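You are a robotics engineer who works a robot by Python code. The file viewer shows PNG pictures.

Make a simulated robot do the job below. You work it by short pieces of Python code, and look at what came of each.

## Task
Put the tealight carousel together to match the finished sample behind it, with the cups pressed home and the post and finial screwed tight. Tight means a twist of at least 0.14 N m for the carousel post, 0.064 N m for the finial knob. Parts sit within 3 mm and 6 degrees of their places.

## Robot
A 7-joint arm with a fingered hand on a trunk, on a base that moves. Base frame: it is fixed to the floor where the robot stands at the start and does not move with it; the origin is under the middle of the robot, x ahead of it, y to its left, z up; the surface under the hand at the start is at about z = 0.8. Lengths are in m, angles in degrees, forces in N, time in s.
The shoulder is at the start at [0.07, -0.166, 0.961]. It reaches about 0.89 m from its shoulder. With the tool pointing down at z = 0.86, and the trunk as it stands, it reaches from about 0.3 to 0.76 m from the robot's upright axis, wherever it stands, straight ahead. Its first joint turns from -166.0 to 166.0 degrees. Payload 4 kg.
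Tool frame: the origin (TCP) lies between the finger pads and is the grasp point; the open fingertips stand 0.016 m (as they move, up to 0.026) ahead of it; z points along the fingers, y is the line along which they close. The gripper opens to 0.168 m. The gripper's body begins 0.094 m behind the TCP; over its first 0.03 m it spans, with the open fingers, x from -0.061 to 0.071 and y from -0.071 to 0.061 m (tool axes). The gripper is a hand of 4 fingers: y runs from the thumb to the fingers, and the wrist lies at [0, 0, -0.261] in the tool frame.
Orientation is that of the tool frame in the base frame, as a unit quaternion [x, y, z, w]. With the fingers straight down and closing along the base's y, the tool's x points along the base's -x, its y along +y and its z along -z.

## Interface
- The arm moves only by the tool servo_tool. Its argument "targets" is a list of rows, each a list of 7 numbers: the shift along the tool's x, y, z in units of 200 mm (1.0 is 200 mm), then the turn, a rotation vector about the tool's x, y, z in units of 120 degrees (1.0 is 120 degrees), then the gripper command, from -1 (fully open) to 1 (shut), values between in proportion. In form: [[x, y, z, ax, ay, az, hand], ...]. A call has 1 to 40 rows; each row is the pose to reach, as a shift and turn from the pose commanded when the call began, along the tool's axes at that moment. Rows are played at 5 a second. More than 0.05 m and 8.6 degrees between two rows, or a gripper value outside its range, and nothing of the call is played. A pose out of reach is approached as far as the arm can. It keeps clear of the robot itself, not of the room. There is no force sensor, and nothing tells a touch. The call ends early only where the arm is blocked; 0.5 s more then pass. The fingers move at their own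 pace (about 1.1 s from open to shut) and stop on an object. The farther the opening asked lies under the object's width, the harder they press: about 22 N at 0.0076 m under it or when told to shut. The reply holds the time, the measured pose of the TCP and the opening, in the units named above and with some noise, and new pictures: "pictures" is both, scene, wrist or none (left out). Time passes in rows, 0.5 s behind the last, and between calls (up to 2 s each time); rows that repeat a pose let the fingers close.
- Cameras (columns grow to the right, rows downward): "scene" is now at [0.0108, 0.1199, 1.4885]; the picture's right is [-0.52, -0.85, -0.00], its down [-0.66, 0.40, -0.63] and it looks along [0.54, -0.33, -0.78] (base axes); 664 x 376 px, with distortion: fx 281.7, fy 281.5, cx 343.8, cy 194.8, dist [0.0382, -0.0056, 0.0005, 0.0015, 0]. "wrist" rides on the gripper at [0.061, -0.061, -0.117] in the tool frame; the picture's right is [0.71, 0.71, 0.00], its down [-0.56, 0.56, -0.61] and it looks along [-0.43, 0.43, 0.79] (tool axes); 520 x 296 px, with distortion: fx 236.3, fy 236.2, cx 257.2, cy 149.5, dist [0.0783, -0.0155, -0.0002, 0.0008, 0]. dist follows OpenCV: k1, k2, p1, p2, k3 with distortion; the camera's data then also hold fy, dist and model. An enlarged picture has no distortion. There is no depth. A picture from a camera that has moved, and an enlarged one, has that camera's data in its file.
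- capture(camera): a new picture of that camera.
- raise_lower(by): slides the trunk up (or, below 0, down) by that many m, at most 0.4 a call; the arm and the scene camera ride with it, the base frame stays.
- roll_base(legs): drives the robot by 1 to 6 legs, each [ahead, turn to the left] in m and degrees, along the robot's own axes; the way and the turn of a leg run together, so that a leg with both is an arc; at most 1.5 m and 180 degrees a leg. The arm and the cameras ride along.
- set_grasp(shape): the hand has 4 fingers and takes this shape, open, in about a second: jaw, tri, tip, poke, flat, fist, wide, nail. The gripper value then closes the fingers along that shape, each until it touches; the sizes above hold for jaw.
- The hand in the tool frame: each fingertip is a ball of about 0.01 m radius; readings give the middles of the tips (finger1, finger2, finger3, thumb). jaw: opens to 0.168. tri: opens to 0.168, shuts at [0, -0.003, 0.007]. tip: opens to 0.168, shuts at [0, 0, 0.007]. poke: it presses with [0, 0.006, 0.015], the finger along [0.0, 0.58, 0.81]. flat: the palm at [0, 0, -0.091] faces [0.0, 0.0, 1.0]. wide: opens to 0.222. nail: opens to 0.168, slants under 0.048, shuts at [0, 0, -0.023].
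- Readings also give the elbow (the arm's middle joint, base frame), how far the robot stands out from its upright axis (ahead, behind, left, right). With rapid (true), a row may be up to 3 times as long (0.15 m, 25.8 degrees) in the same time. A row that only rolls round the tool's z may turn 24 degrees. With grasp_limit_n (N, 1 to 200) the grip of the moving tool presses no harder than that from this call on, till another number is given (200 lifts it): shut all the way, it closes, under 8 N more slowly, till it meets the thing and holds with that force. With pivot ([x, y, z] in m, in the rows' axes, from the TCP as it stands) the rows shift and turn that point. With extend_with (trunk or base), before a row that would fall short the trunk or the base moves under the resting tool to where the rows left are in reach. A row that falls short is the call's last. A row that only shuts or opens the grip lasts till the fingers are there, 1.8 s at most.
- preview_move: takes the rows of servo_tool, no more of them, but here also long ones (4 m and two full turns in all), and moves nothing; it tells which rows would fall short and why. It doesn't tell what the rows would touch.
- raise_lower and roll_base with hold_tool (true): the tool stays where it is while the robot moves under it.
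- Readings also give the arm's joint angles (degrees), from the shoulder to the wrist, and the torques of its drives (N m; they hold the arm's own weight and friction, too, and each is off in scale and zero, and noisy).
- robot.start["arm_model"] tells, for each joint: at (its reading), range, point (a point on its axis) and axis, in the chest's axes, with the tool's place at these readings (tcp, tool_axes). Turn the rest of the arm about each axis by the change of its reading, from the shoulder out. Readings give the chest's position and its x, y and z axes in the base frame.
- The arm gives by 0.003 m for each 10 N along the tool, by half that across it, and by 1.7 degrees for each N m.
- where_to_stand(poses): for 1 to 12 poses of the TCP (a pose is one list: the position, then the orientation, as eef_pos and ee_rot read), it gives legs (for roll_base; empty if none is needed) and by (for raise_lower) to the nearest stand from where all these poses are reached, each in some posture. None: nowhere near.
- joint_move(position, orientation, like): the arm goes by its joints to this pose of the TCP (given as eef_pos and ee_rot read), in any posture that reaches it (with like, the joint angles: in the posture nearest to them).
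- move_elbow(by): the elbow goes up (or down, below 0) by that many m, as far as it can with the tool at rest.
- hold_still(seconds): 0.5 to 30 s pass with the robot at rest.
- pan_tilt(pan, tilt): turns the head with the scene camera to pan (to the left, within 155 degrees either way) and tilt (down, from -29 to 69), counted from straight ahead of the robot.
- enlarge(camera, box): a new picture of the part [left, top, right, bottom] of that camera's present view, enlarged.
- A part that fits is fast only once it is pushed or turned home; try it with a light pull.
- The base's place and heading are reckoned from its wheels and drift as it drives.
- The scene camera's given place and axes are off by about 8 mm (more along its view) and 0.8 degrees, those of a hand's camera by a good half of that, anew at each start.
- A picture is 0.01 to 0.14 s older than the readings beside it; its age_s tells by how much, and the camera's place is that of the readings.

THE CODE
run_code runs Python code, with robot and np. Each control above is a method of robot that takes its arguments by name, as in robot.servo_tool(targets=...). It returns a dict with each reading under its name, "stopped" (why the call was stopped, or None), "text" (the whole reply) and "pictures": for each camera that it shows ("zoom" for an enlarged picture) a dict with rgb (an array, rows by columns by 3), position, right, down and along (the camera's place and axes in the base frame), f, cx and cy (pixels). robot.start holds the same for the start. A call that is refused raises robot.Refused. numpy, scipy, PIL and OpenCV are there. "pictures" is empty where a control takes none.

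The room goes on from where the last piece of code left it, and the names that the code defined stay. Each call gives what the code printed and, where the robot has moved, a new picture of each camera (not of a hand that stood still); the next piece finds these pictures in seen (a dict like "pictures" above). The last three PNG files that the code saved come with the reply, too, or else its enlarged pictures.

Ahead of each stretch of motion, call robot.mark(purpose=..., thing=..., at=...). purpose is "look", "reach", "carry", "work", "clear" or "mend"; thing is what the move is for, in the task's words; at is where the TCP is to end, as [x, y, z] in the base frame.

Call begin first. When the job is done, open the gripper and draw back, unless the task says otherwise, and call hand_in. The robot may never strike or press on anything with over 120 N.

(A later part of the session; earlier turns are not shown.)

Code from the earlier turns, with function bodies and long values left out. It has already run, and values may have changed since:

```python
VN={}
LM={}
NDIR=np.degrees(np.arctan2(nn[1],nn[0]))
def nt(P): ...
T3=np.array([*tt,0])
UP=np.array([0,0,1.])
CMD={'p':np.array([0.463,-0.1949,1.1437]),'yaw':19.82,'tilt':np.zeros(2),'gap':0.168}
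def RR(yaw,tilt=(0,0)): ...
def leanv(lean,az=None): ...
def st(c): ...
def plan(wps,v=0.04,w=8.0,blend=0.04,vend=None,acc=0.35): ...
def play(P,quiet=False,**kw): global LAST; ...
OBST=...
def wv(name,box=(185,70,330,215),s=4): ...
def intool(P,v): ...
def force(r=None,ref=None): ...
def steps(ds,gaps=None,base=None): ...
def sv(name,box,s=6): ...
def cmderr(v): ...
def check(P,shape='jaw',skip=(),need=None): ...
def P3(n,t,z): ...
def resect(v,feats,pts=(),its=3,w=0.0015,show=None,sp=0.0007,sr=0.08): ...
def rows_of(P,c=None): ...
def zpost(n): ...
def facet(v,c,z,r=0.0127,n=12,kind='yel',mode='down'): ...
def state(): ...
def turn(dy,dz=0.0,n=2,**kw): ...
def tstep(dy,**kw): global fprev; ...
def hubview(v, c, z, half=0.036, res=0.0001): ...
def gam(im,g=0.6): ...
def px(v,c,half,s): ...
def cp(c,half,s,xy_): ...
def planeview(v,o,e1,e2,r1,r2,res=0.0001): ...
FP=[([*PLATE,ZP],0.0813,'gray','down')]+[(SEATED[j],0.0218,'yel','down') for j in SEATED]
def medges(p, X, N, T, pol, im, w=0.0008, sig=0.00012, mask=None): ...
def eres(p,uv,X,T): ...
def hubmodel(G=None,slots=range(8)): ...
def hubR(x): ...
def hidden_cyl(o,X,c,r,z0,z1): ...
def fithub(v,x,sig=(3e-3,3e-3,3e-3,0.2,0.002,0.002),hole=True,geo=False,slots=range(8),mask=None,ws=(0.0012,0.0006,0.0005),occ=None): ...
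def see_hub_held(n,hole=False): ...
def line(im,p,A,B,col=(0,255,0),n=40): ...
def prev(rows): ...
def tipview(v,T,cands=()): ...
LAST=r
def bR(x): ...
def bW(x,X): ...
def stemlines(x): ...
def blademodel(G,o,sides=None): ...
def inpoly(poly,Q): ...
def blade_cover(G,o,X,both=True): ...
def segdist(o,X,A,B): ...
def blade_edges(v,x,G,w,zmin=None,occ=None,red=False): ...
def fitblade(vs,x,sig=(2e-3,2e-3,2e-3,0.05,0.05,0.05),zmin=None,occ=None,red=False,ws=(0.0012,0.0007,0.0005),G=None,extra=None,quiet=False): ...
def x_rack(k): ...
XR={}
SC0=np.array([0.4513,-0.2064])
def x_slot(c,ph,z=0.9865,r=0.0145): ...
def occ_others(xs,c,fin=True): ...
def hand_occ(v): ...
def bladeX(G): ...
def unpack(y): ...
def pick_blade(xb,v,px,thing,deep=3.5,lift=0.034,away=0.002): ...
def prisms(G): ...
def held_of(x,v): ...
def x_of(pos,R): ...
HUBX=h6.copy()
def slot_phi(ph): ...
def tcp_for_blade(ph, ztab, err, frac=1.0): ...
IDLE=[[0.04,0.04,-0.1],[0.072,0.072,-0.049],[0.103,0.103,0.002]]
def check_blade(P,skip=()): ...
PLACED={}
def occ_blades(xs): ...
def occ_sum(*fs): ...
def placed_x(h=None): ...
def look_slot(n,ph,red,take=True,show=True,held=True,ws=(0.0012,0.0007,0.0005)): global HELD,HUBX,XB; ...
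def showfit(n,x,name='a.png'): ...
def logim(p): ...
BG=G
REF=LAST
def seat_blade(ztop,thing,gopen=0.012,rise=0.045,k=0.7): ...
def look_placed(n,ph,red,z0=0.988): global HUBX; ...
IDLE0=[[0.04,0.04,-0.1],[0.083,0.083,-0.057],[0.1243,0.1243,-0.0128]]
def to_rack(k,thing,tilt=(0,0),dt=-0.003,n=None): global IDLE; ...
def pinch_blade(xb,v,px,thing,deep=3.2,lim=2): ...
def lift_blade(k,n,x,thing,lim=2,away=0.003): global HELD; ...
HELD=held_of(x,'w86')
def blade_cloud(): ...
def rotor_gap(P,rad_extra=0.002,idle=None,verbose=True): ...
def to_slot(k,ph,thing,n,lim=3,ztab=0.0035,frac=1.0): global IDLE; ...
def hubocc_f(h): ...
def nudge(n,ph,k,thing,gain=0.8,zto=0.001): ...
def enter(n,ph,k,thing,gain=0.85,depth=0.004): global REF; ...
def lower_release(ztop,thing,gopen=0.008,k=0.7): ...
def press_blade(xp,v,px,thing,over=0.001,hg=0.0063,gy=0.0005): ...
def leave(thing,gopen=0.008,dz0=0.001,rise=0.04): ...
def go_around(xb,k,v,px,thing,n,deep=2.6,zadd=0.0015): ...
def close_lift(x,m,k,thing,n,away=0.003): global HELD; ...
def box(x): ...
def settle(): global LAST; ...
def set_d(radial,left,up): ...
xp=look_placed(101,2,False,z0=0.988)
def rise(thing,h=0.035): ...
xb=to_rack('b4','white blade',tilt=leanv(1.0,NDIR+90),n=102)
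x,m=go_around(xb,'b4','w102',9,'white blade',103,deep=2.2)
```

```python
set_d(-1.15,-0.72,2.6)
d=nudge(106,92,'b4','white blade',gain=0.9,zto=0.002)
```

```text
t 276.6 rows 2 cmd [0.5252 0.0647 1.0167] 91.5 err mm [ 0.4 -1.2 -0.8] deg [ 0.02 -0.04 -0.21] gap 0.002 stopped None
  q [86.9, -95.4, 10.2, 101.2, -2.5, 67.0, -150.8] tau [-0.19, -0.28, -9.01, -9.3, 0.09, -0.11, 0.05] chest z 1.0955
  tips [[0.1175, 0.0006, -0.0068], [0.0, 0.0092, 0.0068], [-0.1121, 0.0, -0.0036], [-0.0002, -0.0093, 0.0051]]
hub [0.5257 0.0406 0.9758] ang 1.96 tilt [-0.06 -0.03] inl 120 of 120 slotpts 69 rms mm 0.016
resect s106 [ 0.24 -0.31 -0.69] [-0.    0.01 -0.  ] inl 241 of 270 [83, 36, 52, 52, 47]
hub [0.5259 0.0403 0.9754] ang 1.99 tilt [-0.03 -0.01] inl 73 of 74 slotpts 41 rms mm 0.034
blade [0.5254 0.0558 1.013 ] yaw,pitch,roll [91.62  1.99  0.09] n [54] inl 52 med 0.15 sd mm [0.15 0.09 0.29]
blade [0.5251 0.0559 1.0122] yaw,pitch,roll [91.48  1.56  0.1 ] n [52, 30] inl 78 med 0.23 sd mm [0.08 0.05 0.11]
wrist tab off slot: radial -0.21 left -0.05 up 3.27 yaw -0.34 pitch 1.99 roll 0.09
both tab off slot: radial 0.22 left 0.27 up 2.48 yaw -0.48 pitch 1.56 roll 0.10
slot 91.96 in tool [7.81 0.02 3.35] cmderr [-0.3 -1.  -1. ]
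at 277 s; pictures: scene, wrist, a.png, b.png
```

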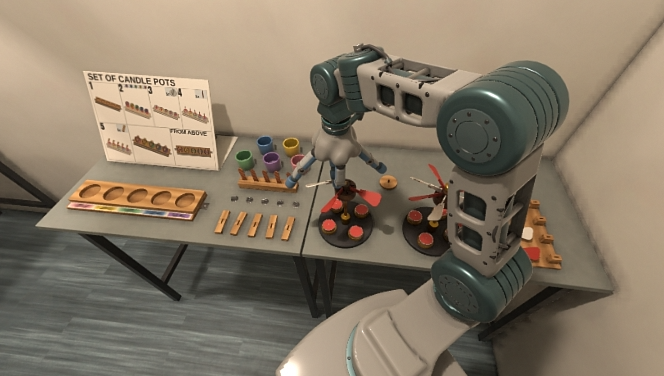

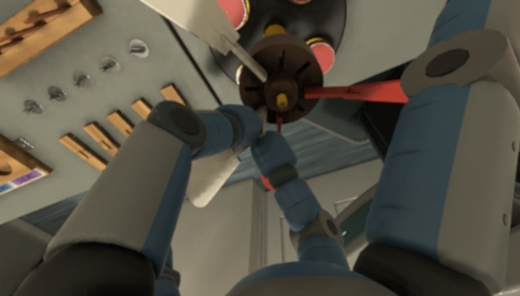

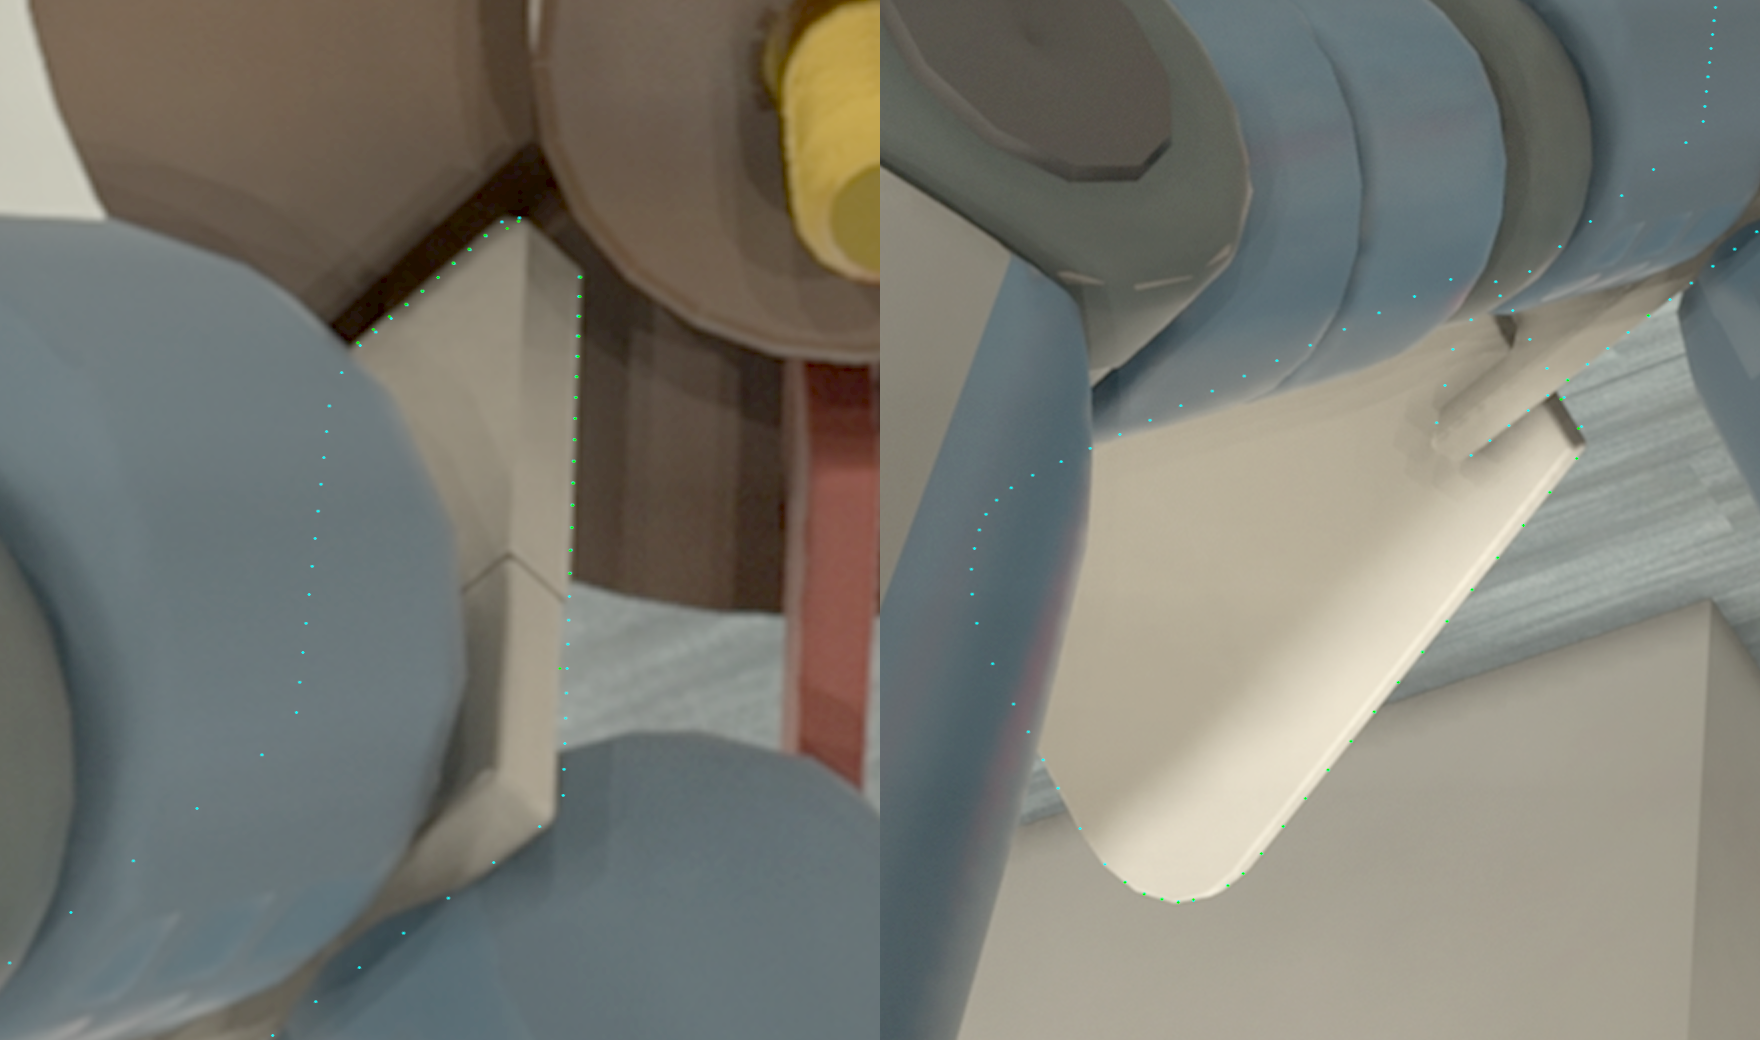

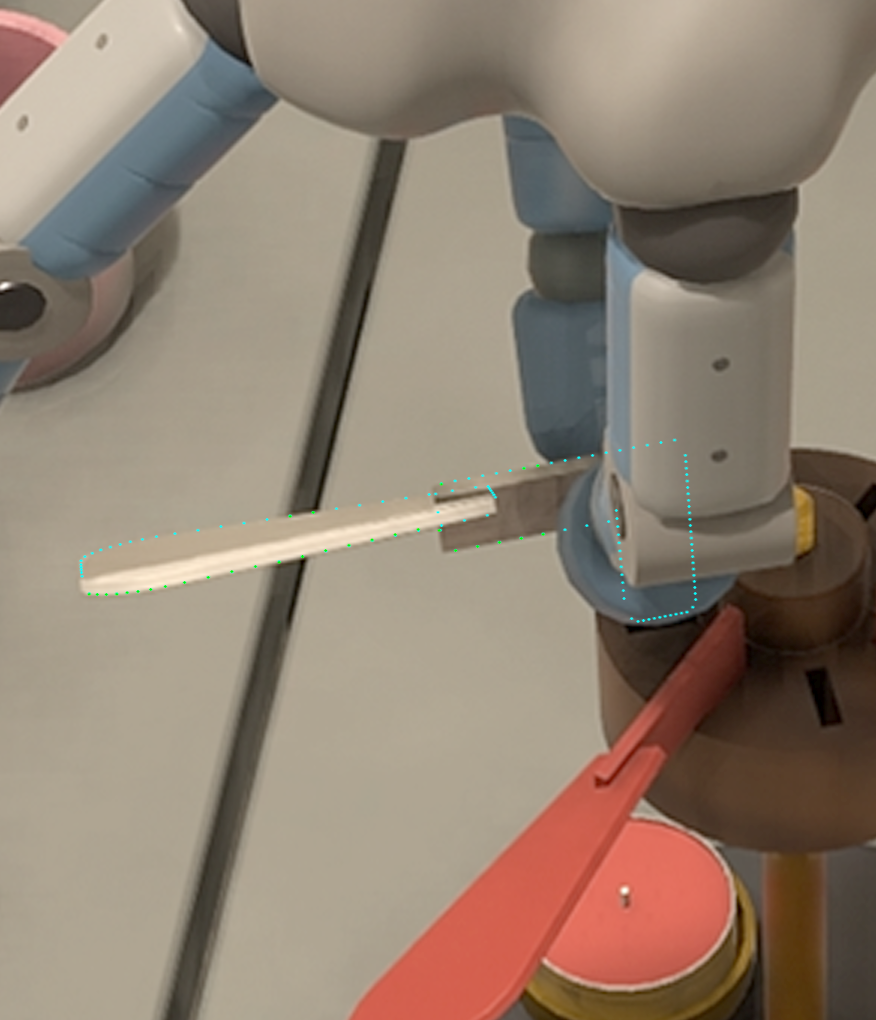

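```python
set_d(0.1,0.2,2.7)
d=enter(107,92,'b4','white blade')
depth=HUBX[2]-bW(XB,[5,0,-BG['D']])[2]; print('depth',depth,'in tool',HELD[0])
assert depth>0.003 and abs(HELD[0][2]-0.0034)<0.001
lower_release(0.9992,'white blade',gopen=0.007)
def look_placed2(n,ph,red,z0,pitch):
    global HUBX
    vw,vs='w%d'%n,'s%d'%n
    wv(vw,(150,10,360,230),5); sv(vs,(285,140,405,255))
    VN[vs]=VN['s75'].copy(); resect(vs,FP,w=0.001,its=2,sp=0.001,sr=0.03)
    x=x_slot(HUBX[:2],np.radians(slot_phi(ph)),z0)
    h=fithub(vw,HUBX,sig=(2e-3,2e-3,2e-3,0.1,0.01,0.01),hole=False,ws=(0.002,0.0012,0.0006,0.0005),occ=occ_sum(occ_blades([x]+placed_x()),hand_occ(vw)))
    try: hs=fithub(vs,[*HUBX[:3],h[3],0,0],sig=(2e-3,2e-3,1e-5,0.1,0.005,0.005),hole=False,ws=(0.0015,0.0008),occ=occ_sum(occ_blades([x]+placed_x(h)),hand_occ(vs))); base=hs if len(fithub.U)>25 else HUBX
    except Exception: base=HUBX
    VN[vw]=np.array([*(base[:3]-h[:3]),0,0,0]); h[:3]=base[:3]; HUBX=h.copy()
    hubocc=lambda o,X:(X[:,2]<h[2]+0.0008)&(np.linalg.norm(X[:,:2]-h[:2],axis=1)<0.029)|hidden_cyl(o,X,h[:3],0.0115,h[2],h[2]+0.0122)|hidden_cyl(o,X,h[:3],0.0035,h[2],h[2]+0.023)
    best=None
    for dz in(0,-0.002,-0.004) if z0>0.99 else (0,):
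        zz=z0+dz; L=max(0.006,h[2]-(zz-0.0325)); pt=min(0.0008/L,np.radians(pitch))
        x=x_slot(h[:2],np.radians(slot_phi(ph)),zz,0.0147+(zz-h[2])*pt); x[4]=pt
        x=fitblade([vw,vs],x,red=red,occ=occ_sum(hubocc,occ_blades(placed_x())),sig=(1e-3,1e-3,2e-3,0.04,0.03,0.03),ws=(0.002,0.0012,0.0007,0.0005),quiet=True)
        R=bR(x); sc=sum((np.abs(eres(e['p'],e['uv'],R.apply(e['X']*1e-3)+x[:3],R.apply(e['T']))/e['sd'])<1).sum() for e in fitblade.E)
        if best is None or sc>best[0]: best=(sc,x,fitblade.E)
    sc,x,fitblade.E=best
    print('inliers',sc,'stem top over hub top mm',((x[2]-h[2])*1e3).round(2),'r',(np.linalg.norm(x[:2]-h[:2])*1e3).round(2),'yaw off',((np.degrees(x[3])-slot_phi(ph)+180)%360-180).round(2),'pitch,roll',np.degrees(x[4:]).round(2),'in tool',(intool(x[:3],vw)*1e3).round(2))
    return x
xp=look_placed2(108,92,False,0.999,7); showfit(108,xp)
```

```text
t 277.4 rows 3 cmd [0.5254 0.0646 1.01  ] 91.5 err mm [ 0.  -0.4 -0.5] deg [ 0.02 -0.04 -0.21] gap 0.0002 stopped None
  q [87.0, -95.5, 10.7, 102.0, -2.4, 65.8, -150.9] tau [0.34, -0.13, -8.99, -9.45, 0.03, -0.11, 0.03] chest z 1.0955
  tips [[0.1175, 0.0006, -0.0068], [-0.0001, 0.0098, 0.0074], [-0.1121, 0.0, -0.0036], [-0.0002, -0.0093, 0.0051]]
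force [-0.3  0.7 -0.2]
hub [0.526  0.041  0.9755] ang 1.99 tilt [ 0.01 -0.01] inl 110 of 112 slotpts 62 rms mm 0.019
resect s107 [ 0.35 -0.28 -0.76] [-0.    0.01 -0.  ] inl 242 of 276 [84, 37, 52, 54, 49]
hub [0.5259 0.0403 0.9754] ang 1.98 tilt [-0.02 -0.06] inl 73 of 73 slotpts 41 rms mm 0.03
blade [0.5246 0.0562 1.0057] yaw,pitch,roll [91.69  2.77 -0.57] n [41] inl 41 med 0.17 sd mm [0.37 0.38 0.72]
blade [0.5245 0.0561 1.0055] yaw,pitch,roll [91.57  2.61 -0.77] n [40, 35] inl 75 med 0.22 sd mm [0.07 0.06 0.1 ]
wrist tab off slot: radial -0.23 left 0.38 up -4.08 yaw -0.30 pitch 2.77 roll -0.57
both tab off slot: radial -0.17 left 0.35 up -4.21 yaw -0.42 pitch 2.61 roll -0.77
slot 91.99 in tool [7.56 0.56 3.52] cmderr [-0.6 -1.  -0.7]
depth 0.004213638353505744 in tool [0.0076 0.0006 0.0035]
t 279.1 rows 4 cmd [0.5256 0.0647 1.0037] 91.5 err mm [ 0.4 -0.  -0.8] deg [ 0.02 -0.04 -0.21] gap 0.0069 stopped None
  q [87.1, -95.6, 11.2, 102.8, -2.3, 64.4, -150.9] tau [0.08, 0.14, -8.95, -9.4, -0.06, -0.05, -0.01] chest z 1.0955
  tips [[0.1221, -0.0001, -0.0106], [0.0001, 0.0131, 0.0065], [-0.1211, -0.0001, -0.0102], [0.0004, -0.0131, 0.006]]
resect s108 [ 0.29 -0.29 -0.66] [-0.    0.01 -0.  ] inl 240 of 271 [81, 37, 53, 54, 46]
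hub [0.5261 0.0406 0.9756] ang 1.95 tilt [ 0.05 -0.08] inl 107 of 108 slotpts 62 rms mm 0.02
hub [0.5259 0.0404 0.9754] ang 2.0 tilt [-0.01 -0.08] inl 65 of 66 slotpts 37 rms mm 0.034
inliers 75 stem top over hub top mm 22.04 r 15.8 yaw off 0.07 pitch,roll [ 3.22 -0.75] in tool [8.37 0.25 4.44]
at 279 s; pictures: scene, wrist, a.png, b.png
```

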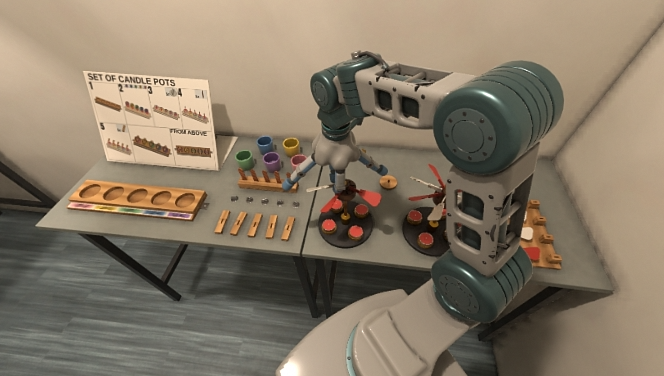

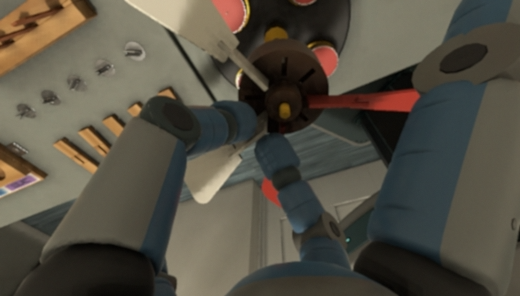

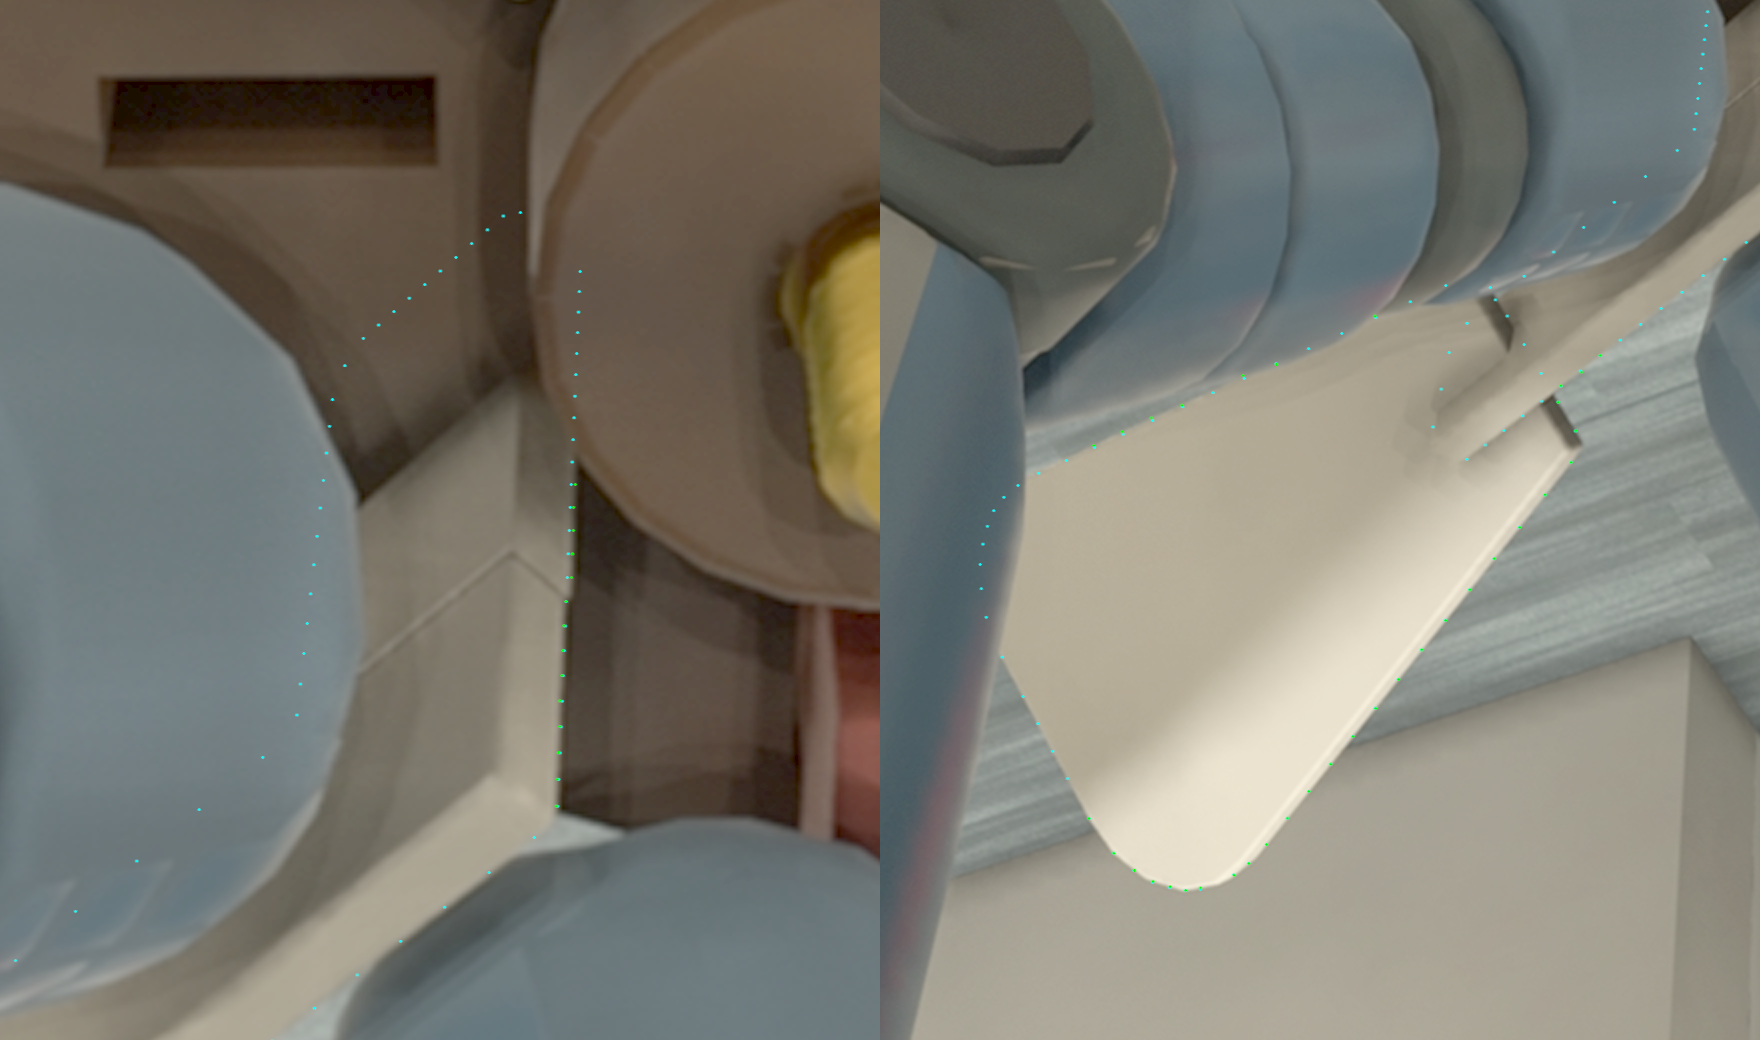

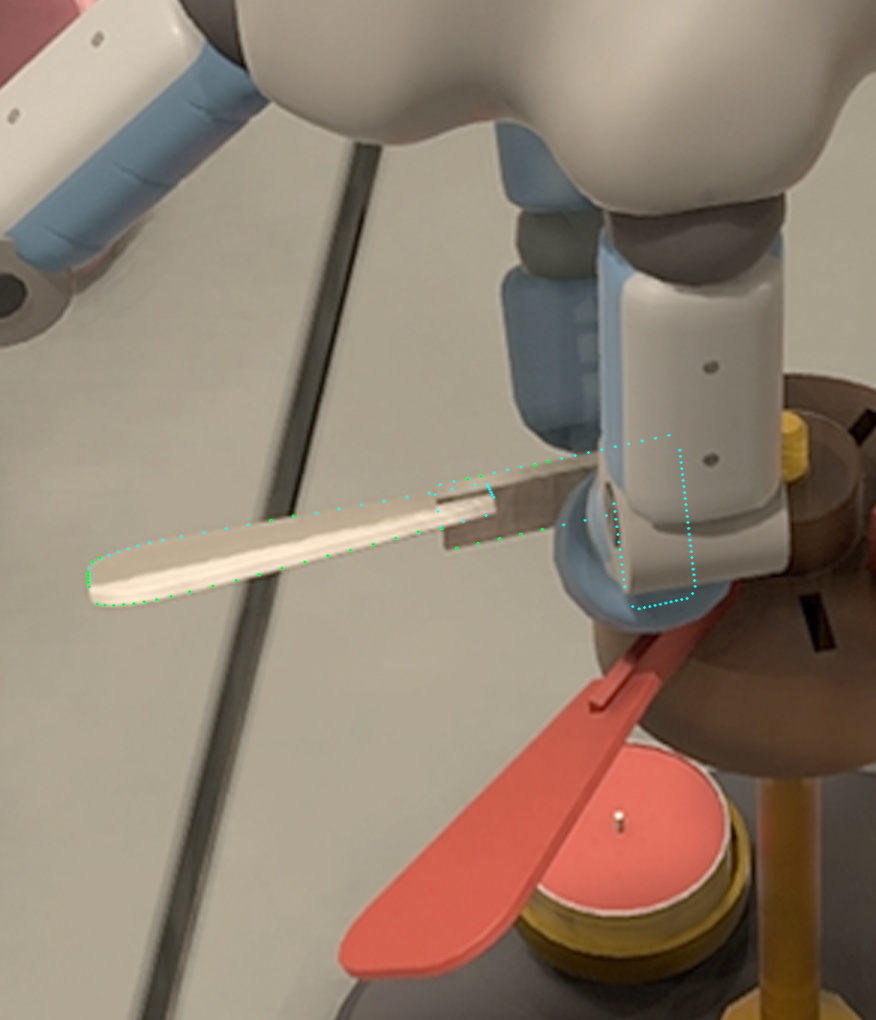

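```python
def press_blade(xp,v,px,thing,over=0.0008,hg=0.0063,gy=0.0004):
    global REF
    REF=LAST
    R=RR(CMD['yaw'],CMD['tilt']); e=cmderr(v); top=bW(xp,[px,0,0]); off=R.apply([0,gy,0.0068])
    fin=bW(x_slot(HUBX[:2],xp[3],HUBX[2]+0.0119,0.0145),[px,0,0])
    ph=np.radians(slot_phi(np.degrees(xp[3]))); fin=bW(x_slot(HUBX[:2],ph,HUBX[2]+0.0118,0.0145),[px,0,0])
    g0=top+UP*(hg+0.0003)-off-e; g1=fin+UP*(hg-over)-off-e
    s=st(CMD); d0=g0-s[:3]; d1=g1-s[:3]; print('up',(d0*1e3).round(1),'down',(d1*1e3).round(1))
    mid=lambda u,w:np.array([*(d0[:2]+(d1-d0)[:2]*w),d0[2]+(d1-d0)[2]*u])
    P=steps([d0*[0.5,0.5,0.6],d0,d0,mid(0.25,0.6),mid(0.6,1),mid(0.87,1),d1],[s[6],s[6],0,0,0,0,0])
    robot.mark(purpose='work',thing=thing+' (press home)',at=[float(x) for x in g1])
    play(P,grasp_limit_n=2); print('force',force(ref=REF))
press_blade(xp,'w108',8,'white blade')
xp2=look_placed2(109,92,False,0.9875,2); showfit(109,xp2)
```

```text
up [ 0.  -0.4  8.3] down [ 0.2 -1.7 -2.6]
t 281.6 rows 7 cmd [0.5259 0.063  1.0011] 91.5 err mm [-1.2 -0.9  0.2] deg [ 0.02 -0.04 -0.21] gap 0.0 stopped None
  q [87.1, -95.3, 11.0, 103.4, -2.3, 64.0, -151.2] tau [-0.32, 0.37, -8.28, -9.04, -0.02, -0.03, 0.02] chest z 1.0956
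  tips [[0.1175, 0.0, -0.0072], [0.0007, 0.0051, 0.0048], [-0.1202, -0.0007, -0.0092], [-0.0001, -0.0061, 0.0062]]
force [-0.5 -0.3  2. ]
resect s109 [ 0.21 -0.23 -0.68] [-0.    0.01 -0.  ] inl 238 of 270 [82, 37, 52, 52, 47]
hub [0.526  0.0407 0.9759] ang 1.67 tilt [-0.7 -0.2] inl 108 of 108 slotpts 63 rms mm 0.02
hub [0.526  0.0406 0.9754] ang 1.77 tilt [-0.4  -0.22] inl 54 of 57 slotpts 31 rms mm 0.038
inliers 56 stem top over hub top mm 11.32 r 14.7 yaw off -0.22 pitch,roll [ 0.48 -0.1 ] in tool [ 7.06  0.03 13.27]
at 282 s; pictures: scene, wrist, a.png, b.png
```

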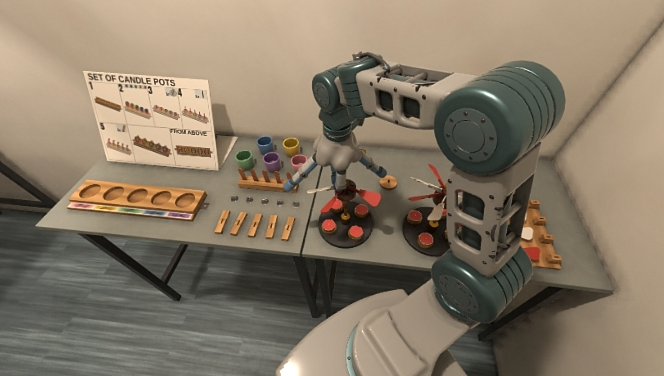

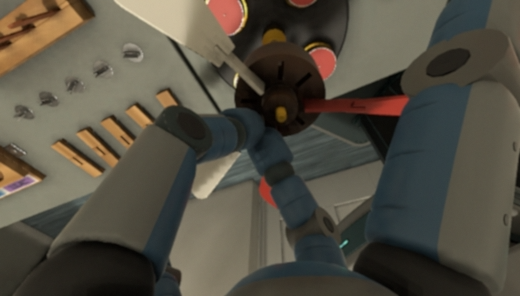

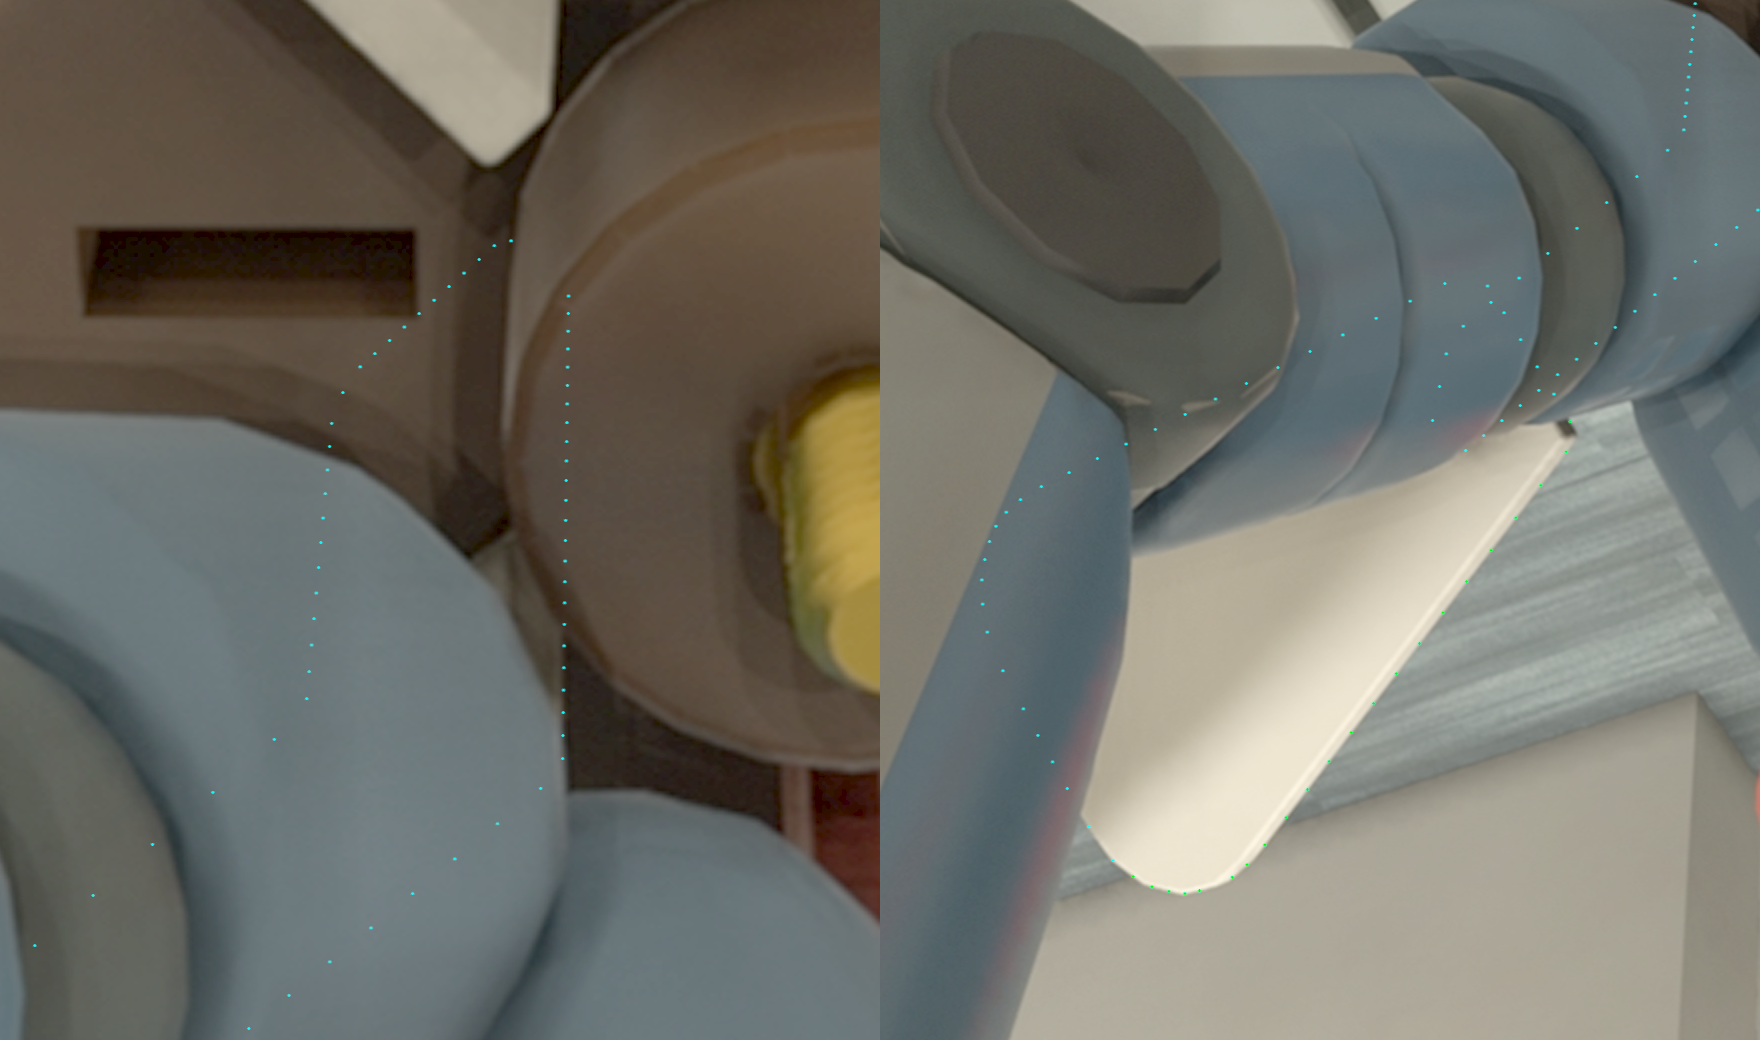

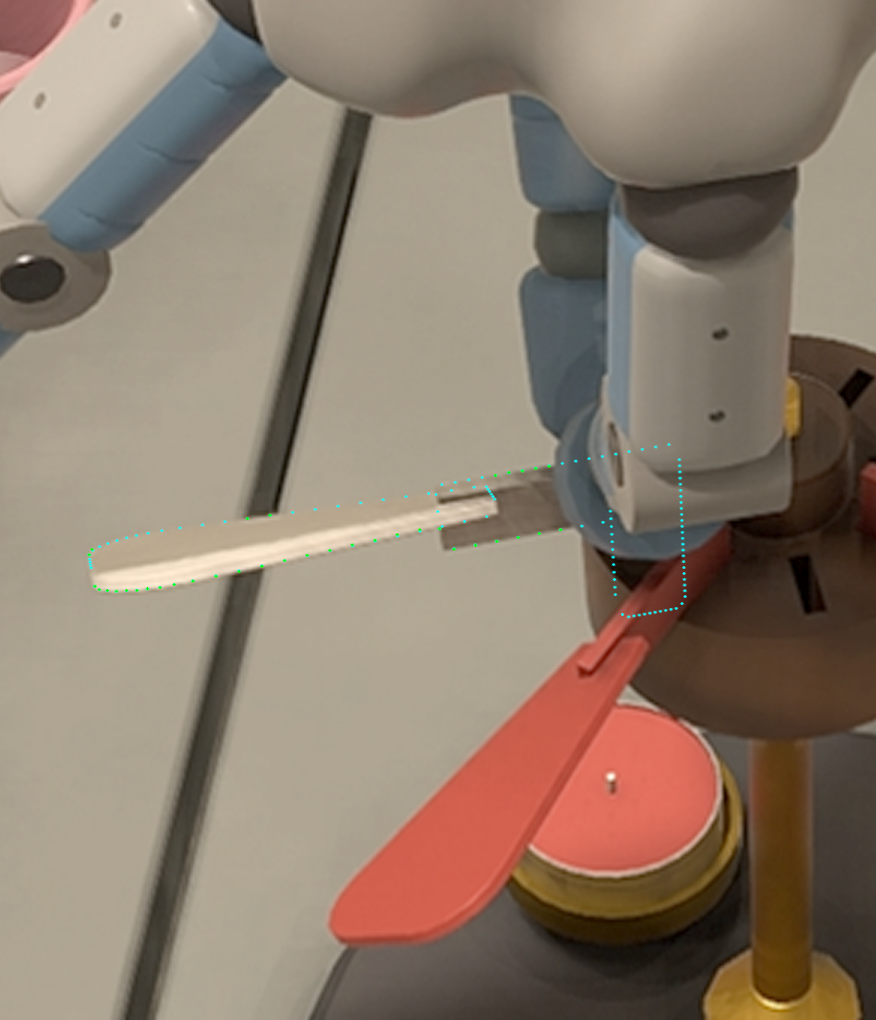

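```python
PLACED[93.5]=('b4',0.001)
def rise2(thing,h=0.03):
    P=plan([dict(d=[0,0,h])],v=0.018); P[:,6]=np.where(P[:,2]-CMD['p'][2]>0.010,0.022,CMD['gap'])
    robot.mark(purpose='clear',thing=thing,at=[float(x) for x in P[-1][:3]]); play(P,quiet=True)
rise2('white blade')
xp=look_placed2(110,92,False,0.9875,2)
OBST['sample3']=(OBST['sample3'][0],0.082,0.8,0.83)
for j in('sf','sr','sb','sl'): OBST[j]=(LM[j][:2],0.0218,0.8,0.843)
xb=to_rack('a1','red blade',tilt=leanv(1.0,NDIR+90),dt=-0.014,n=111)
```

```text
resect s110 [ 0.19 -0.3  -0.63] [-0.    0.01 -0.  ] inl 240 of 275 [84, 37, 52, 54, 48]
hub [0.5254 0.0401 0.9757] ang 1.88 tilt [-0.08 -0.01] inl 119 of 121 slotpts 62 rms mm 0.017
hub [0.5259 0.0404 0.9754] ang 1.93 tilt [-0.01 -0.04] inl 65 of 65 slotpts 39 rms mm 0.032
inliers 40 stem top over hub top mm 12.19 r 15.14 yaw off -0.51 pitch,roll [1.97 0.12] in tool [ 7.43  0.77 41.88]
rows 33 {'sample': (0.0091, 31), 'sample2': (0.0301, 11), 'post': (0.0238, 0), 'myrotor': (0.019, 0)}
t 289.8 rows 33 cmd [ 0.3329 -0.3749  0.875 ] -108.1 err mm [-0.3 -3.6  0.7] deg [-0.24  0.11  0.09] gap 0.0224 stopped None
  q [123.3, -55.3, 21.2, 117.7, -0.9, 41.5, -29.6] tau [-0.13, 0.55, -9.12, -7.68, -0.16, 0.06, -0.01] chest z 1.0975
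  tips [[0.1238, 0.0003, -0.0125], [0.0005, 0.0202, 0.0056], [-0.1245, -0.0007, -0.0128], [0.0006, -0.0211, 0.0079]]
blade [ 0.3358 -0.3633  0.845 ] yaw,pitch,roll [-108.      1.76   -0.12] n [58] inl 57 med 0.15 sd mm [0.13 0.17 0.41]
off the scene fit [-0.5 -0.7  1. ] cmderr [-1.2 -3.5  1.2]
at 290 s; pictures: scene, wrist, a.png
```

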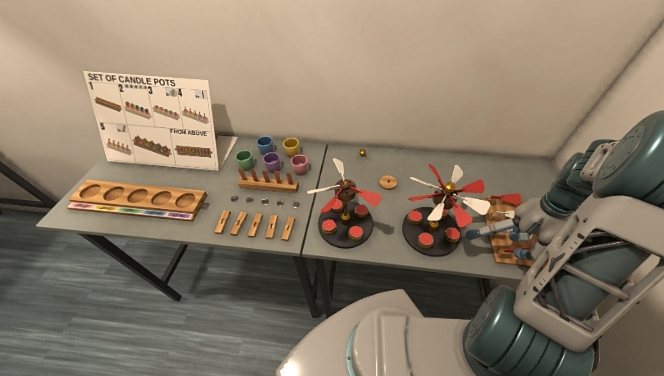

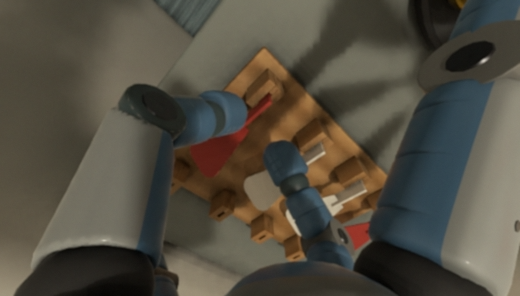

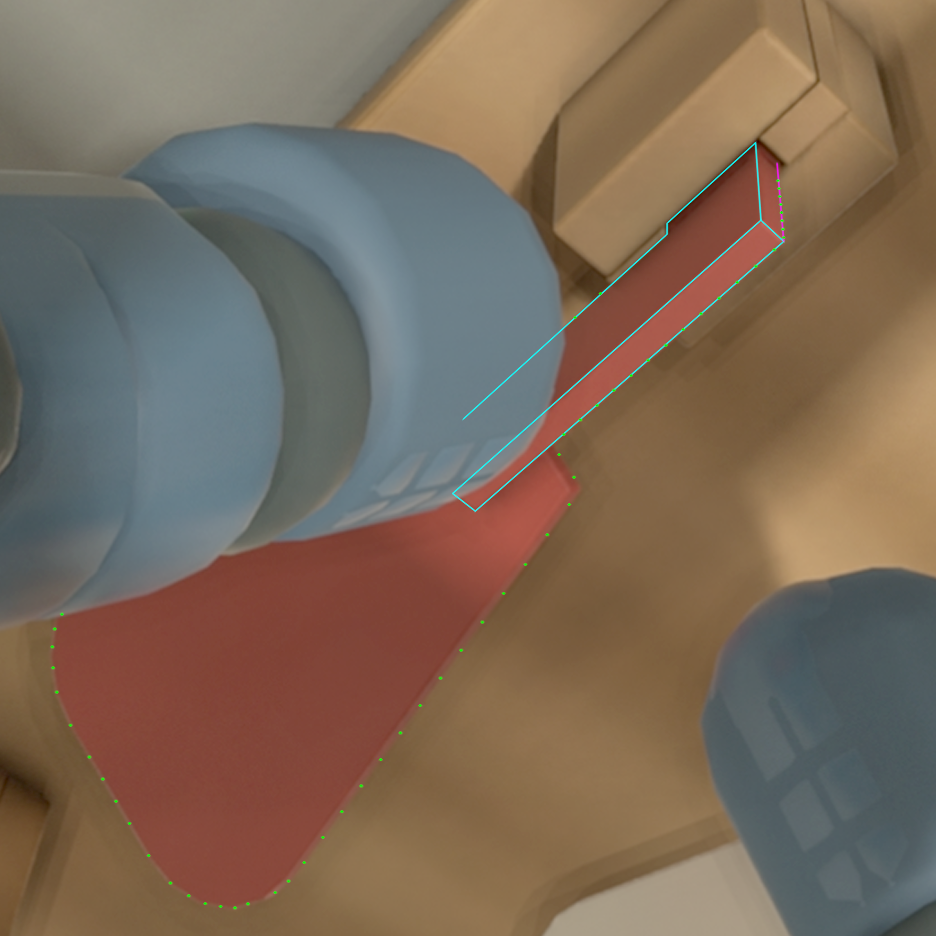

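```python
OBST['sample']=(SC0,0.102,0.968,1.0); OBST['sample2']=(SC0,0.013,0.8,1.023); OBST['sample4']=(SC0,0.03,0.95,0.99)
def check_lift(k,px):
    global IDLE
    keep=dict(CMD); b=nt(XR[k][:3]); CMD.update(p=P3(b[0],b[1]-px*1e-3,0.848),gap=0.001)
    for I in(IDLE0,[[0.04,0.04,-0.1],[0.078,0.078,-0.053],[0.113,0.113,-0.003]]):
        IDLE=I; check(steps([0.001,0.02,UP*0.036-T3*0.002]),shape='tip')
    CMD.update(keep)
for k in('a1','a2','a3','a4'): print(k); check_lift(k,14)
x,m=go_around(xb,'a1','w111',14,'red blade',112,deep=2.4)
assert np.linalg.norm(m)<0.004
xh=close_lift(x,m,'a1','red blade',113,away=-0.002)
```

```text
a1
rows 3 {'table': (0.0315, 0), 'sample': (0.0262, 2), 'sample3': (0.0257, 0), 'sr': (0.0191, 0)}
rows 3 {'table': (0.0315, 0), 'sample': (0.0322, 2), 'sample3': (0.0222, 0), 'sr': (0.0196, 0)}
a2
rows 3 {'table': (0.0315, 0), 'sample': (0.0164, 2), 'sample3': (0.0229, 0), 'sr': (0.0134, 0)}
rows 3 {'table': (0.0315, 0), 'sample': (0.0215, 2), 'sample3': (0.0131, 0), 'sr': (0.0127, 0)}
a3
rows 3 {'table': (0.0315, 0), 'sample': (0.0194, 1), 'sample3': (0.0261, 0), 'sb': (0.0257, 0)}
rows 3 {'table': (0.0315, 0), 'sample': (0.0194, 1), 'sample3': (0.0228, 0), 'sb': (0.0317, 0)}
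a4
rows 3 {'table': (0.0315, 0), 'sample': (0.0335, 1)}
rows 3 {'table': (0.0315, 0), 'sample': (0.0335, 1)}
t 291.1 rows 4 cmd [ 0.3317 -0.3742  0.8496] -108.1 err mm [ 0.2 -1.   0.5] deg [-0.24  0.11  0.09] gap 0.0132 stopped None
  q [126.2, -59.2, 26.2, 117.0, -0.9, 37.3, -28.7] tau [0.02, 0.21, -10.08, -6.33, -0.07, 0.09, 0.04] chest z 1.099
  tips [[0.1219, -0.0007, -0.0111], [0.0007, 0.0147, 0.006], [-0.1217, 0.0005, -0.0112], [-0.0003, -0.0153, 0.0061]]
blade [ 0.3355 -0.362   0.8449] yaw,pitch,roll [-108.04    1.73   -0.25] n [53] inl 49 med 0.16 sd mm [0.13 0.16 0.34]
in tool [13.29  0.27  5.28] to go (n,t,z) [-0.56 -0.65 -1.41] wall gap 124.2
t 293.7 rows 5 cmd [ 0.3305 -0.3764  0.8828] -108.1 err mm [ 0.2 -0.1  0.4] deg [-0.24  0.11  0.09] gap 0.0 stopped None
  q [125.8, -58.2, 21.0, 116.5, -1.0, 42.9, -29.1] tau [-0.13, 0.65, -9.23, -7.69, -0.09, 0.15, -0.02] chest z 1.099
  tips [[0.1161, 0.0007, -0.0063], [-0.0005, 0.0095, 0.0075], [-0.1159, 0.0001, -0.0064], [-0.0004, -0.0093, 0.0059]]
blade [ 0.3345 -0.3628  0.8808] yaw,pitch,roll [-107.8     2.55   -1.37] n [68] inl 63 med 0.43 sd mm [0.1  0.09 0.26]
in tool [14.66  0.19  2.37]
at 294 s; pictures: scene, wrist, a.png
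```

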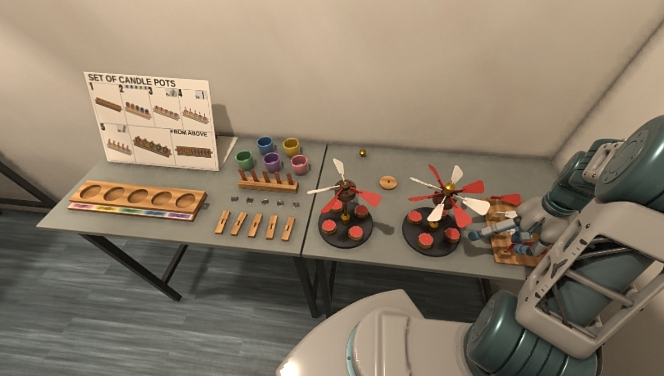

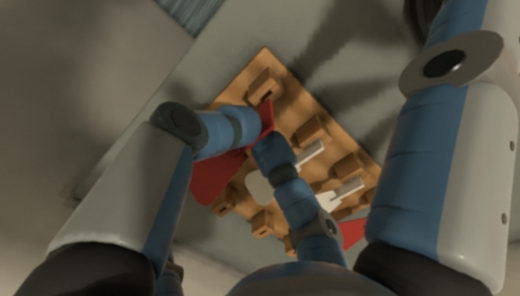

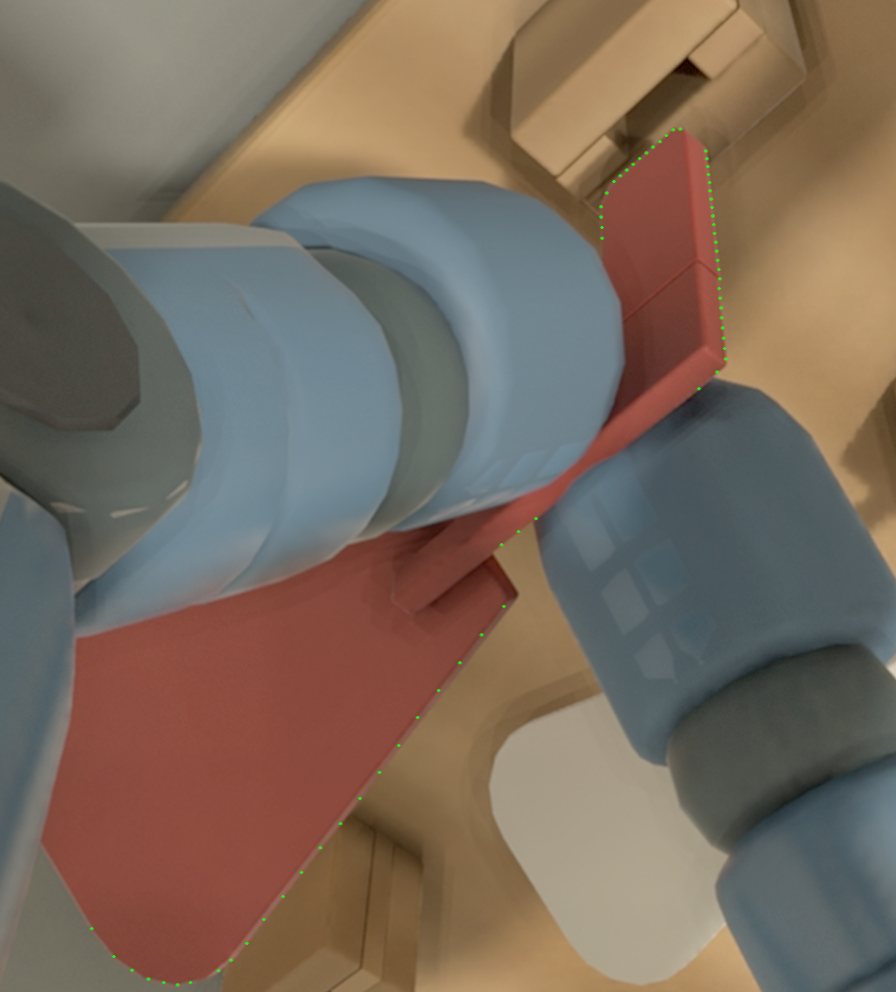

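```python
d=to_slot('a1',-43,'red blade',114,ztab=0.0038,frac=0.7)
```

```text
-43.12435523147729 [0.5482 0.0209 1.0166] -43.297428880435824 [-0.128 -1.544]
rows 22 {'sample': (0.0344, 0), 'post': (0.0149, 21), 'myhub': (0.0242, 21)}
blade {'sample2': (0.0257, 12), 'post': (0.0059, 20), 'myhub': (0.0041, 21)}
hand to fitted blades (0.0133, 21, array([0.   , 0.01 , 0.006])) held blade to them (0.0078, 21)
t 298.4 rows 22 cmd [0.5482 0.0209 1.0166] -43.3 err mm [-2.6 -0.9 -1.7] deg [-0.27  0.22  0.12] gap 0.0001 stopped None
  q [83.3, -86.4, 8.6, 104.0, 2.4, 66.4, -26.1] tau [0.15, -0.36, -8.74, -9.15, -0.13, -0.03, 0.05] chest z 1.0986
  tips [[0.1161, 0.0007, -0.0063], [-0.0009, 0.0087, 0.0057], [-0.1159, 0.0001, -0.0064], [-0.0004, -0.0093, 0.0059]]
hub [0.5261 0.0406 0.9759] ang 1.92 tilt [0.01 0.03] inl 82 of 84 slotpts 40 rms mm 0.021
resect s114 [ 0.08 -0.18 -0.62] [-0.01 -0.   -0.  ] inl 248 of 281 [90, 37, 51, 54, 49]
hub [0.5259 0.0404 0.9754] ang 1.96 tilt [-0.02 -0.02] inl 75 of 78 slotpts 43 rms mm 0.025
blade [0.535  0.0291 1.0124] yaw,pitch,roll [-42.87   1.27   0.88] n [68] inl 64 med 0.23 sd mm [0.13 0.05 0.22]
blade [0.5351 0.0292 1.0121] yaw,pitch,roll [-42.94   1.09   0.95] n [68, 54] inl 118 med 0.41 sd mm [0.1  0.04 0.2 ]
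wrist tab off slot: radial -0.86 left -1.45 up 2.78 yaw 0.20 pitch 1.27 roll 0.88
both tab off slot: radial -0.75 left -1.31 up 2.50 yaw 0.13 pitch 1.09 roll 0.95
slot -43.08 in tool [14.4  -0.11  2.01] cmderr [-2.6 -1.4 -2.1]
at 298 s; pictures: scene, wrist, a.png, b.png
```

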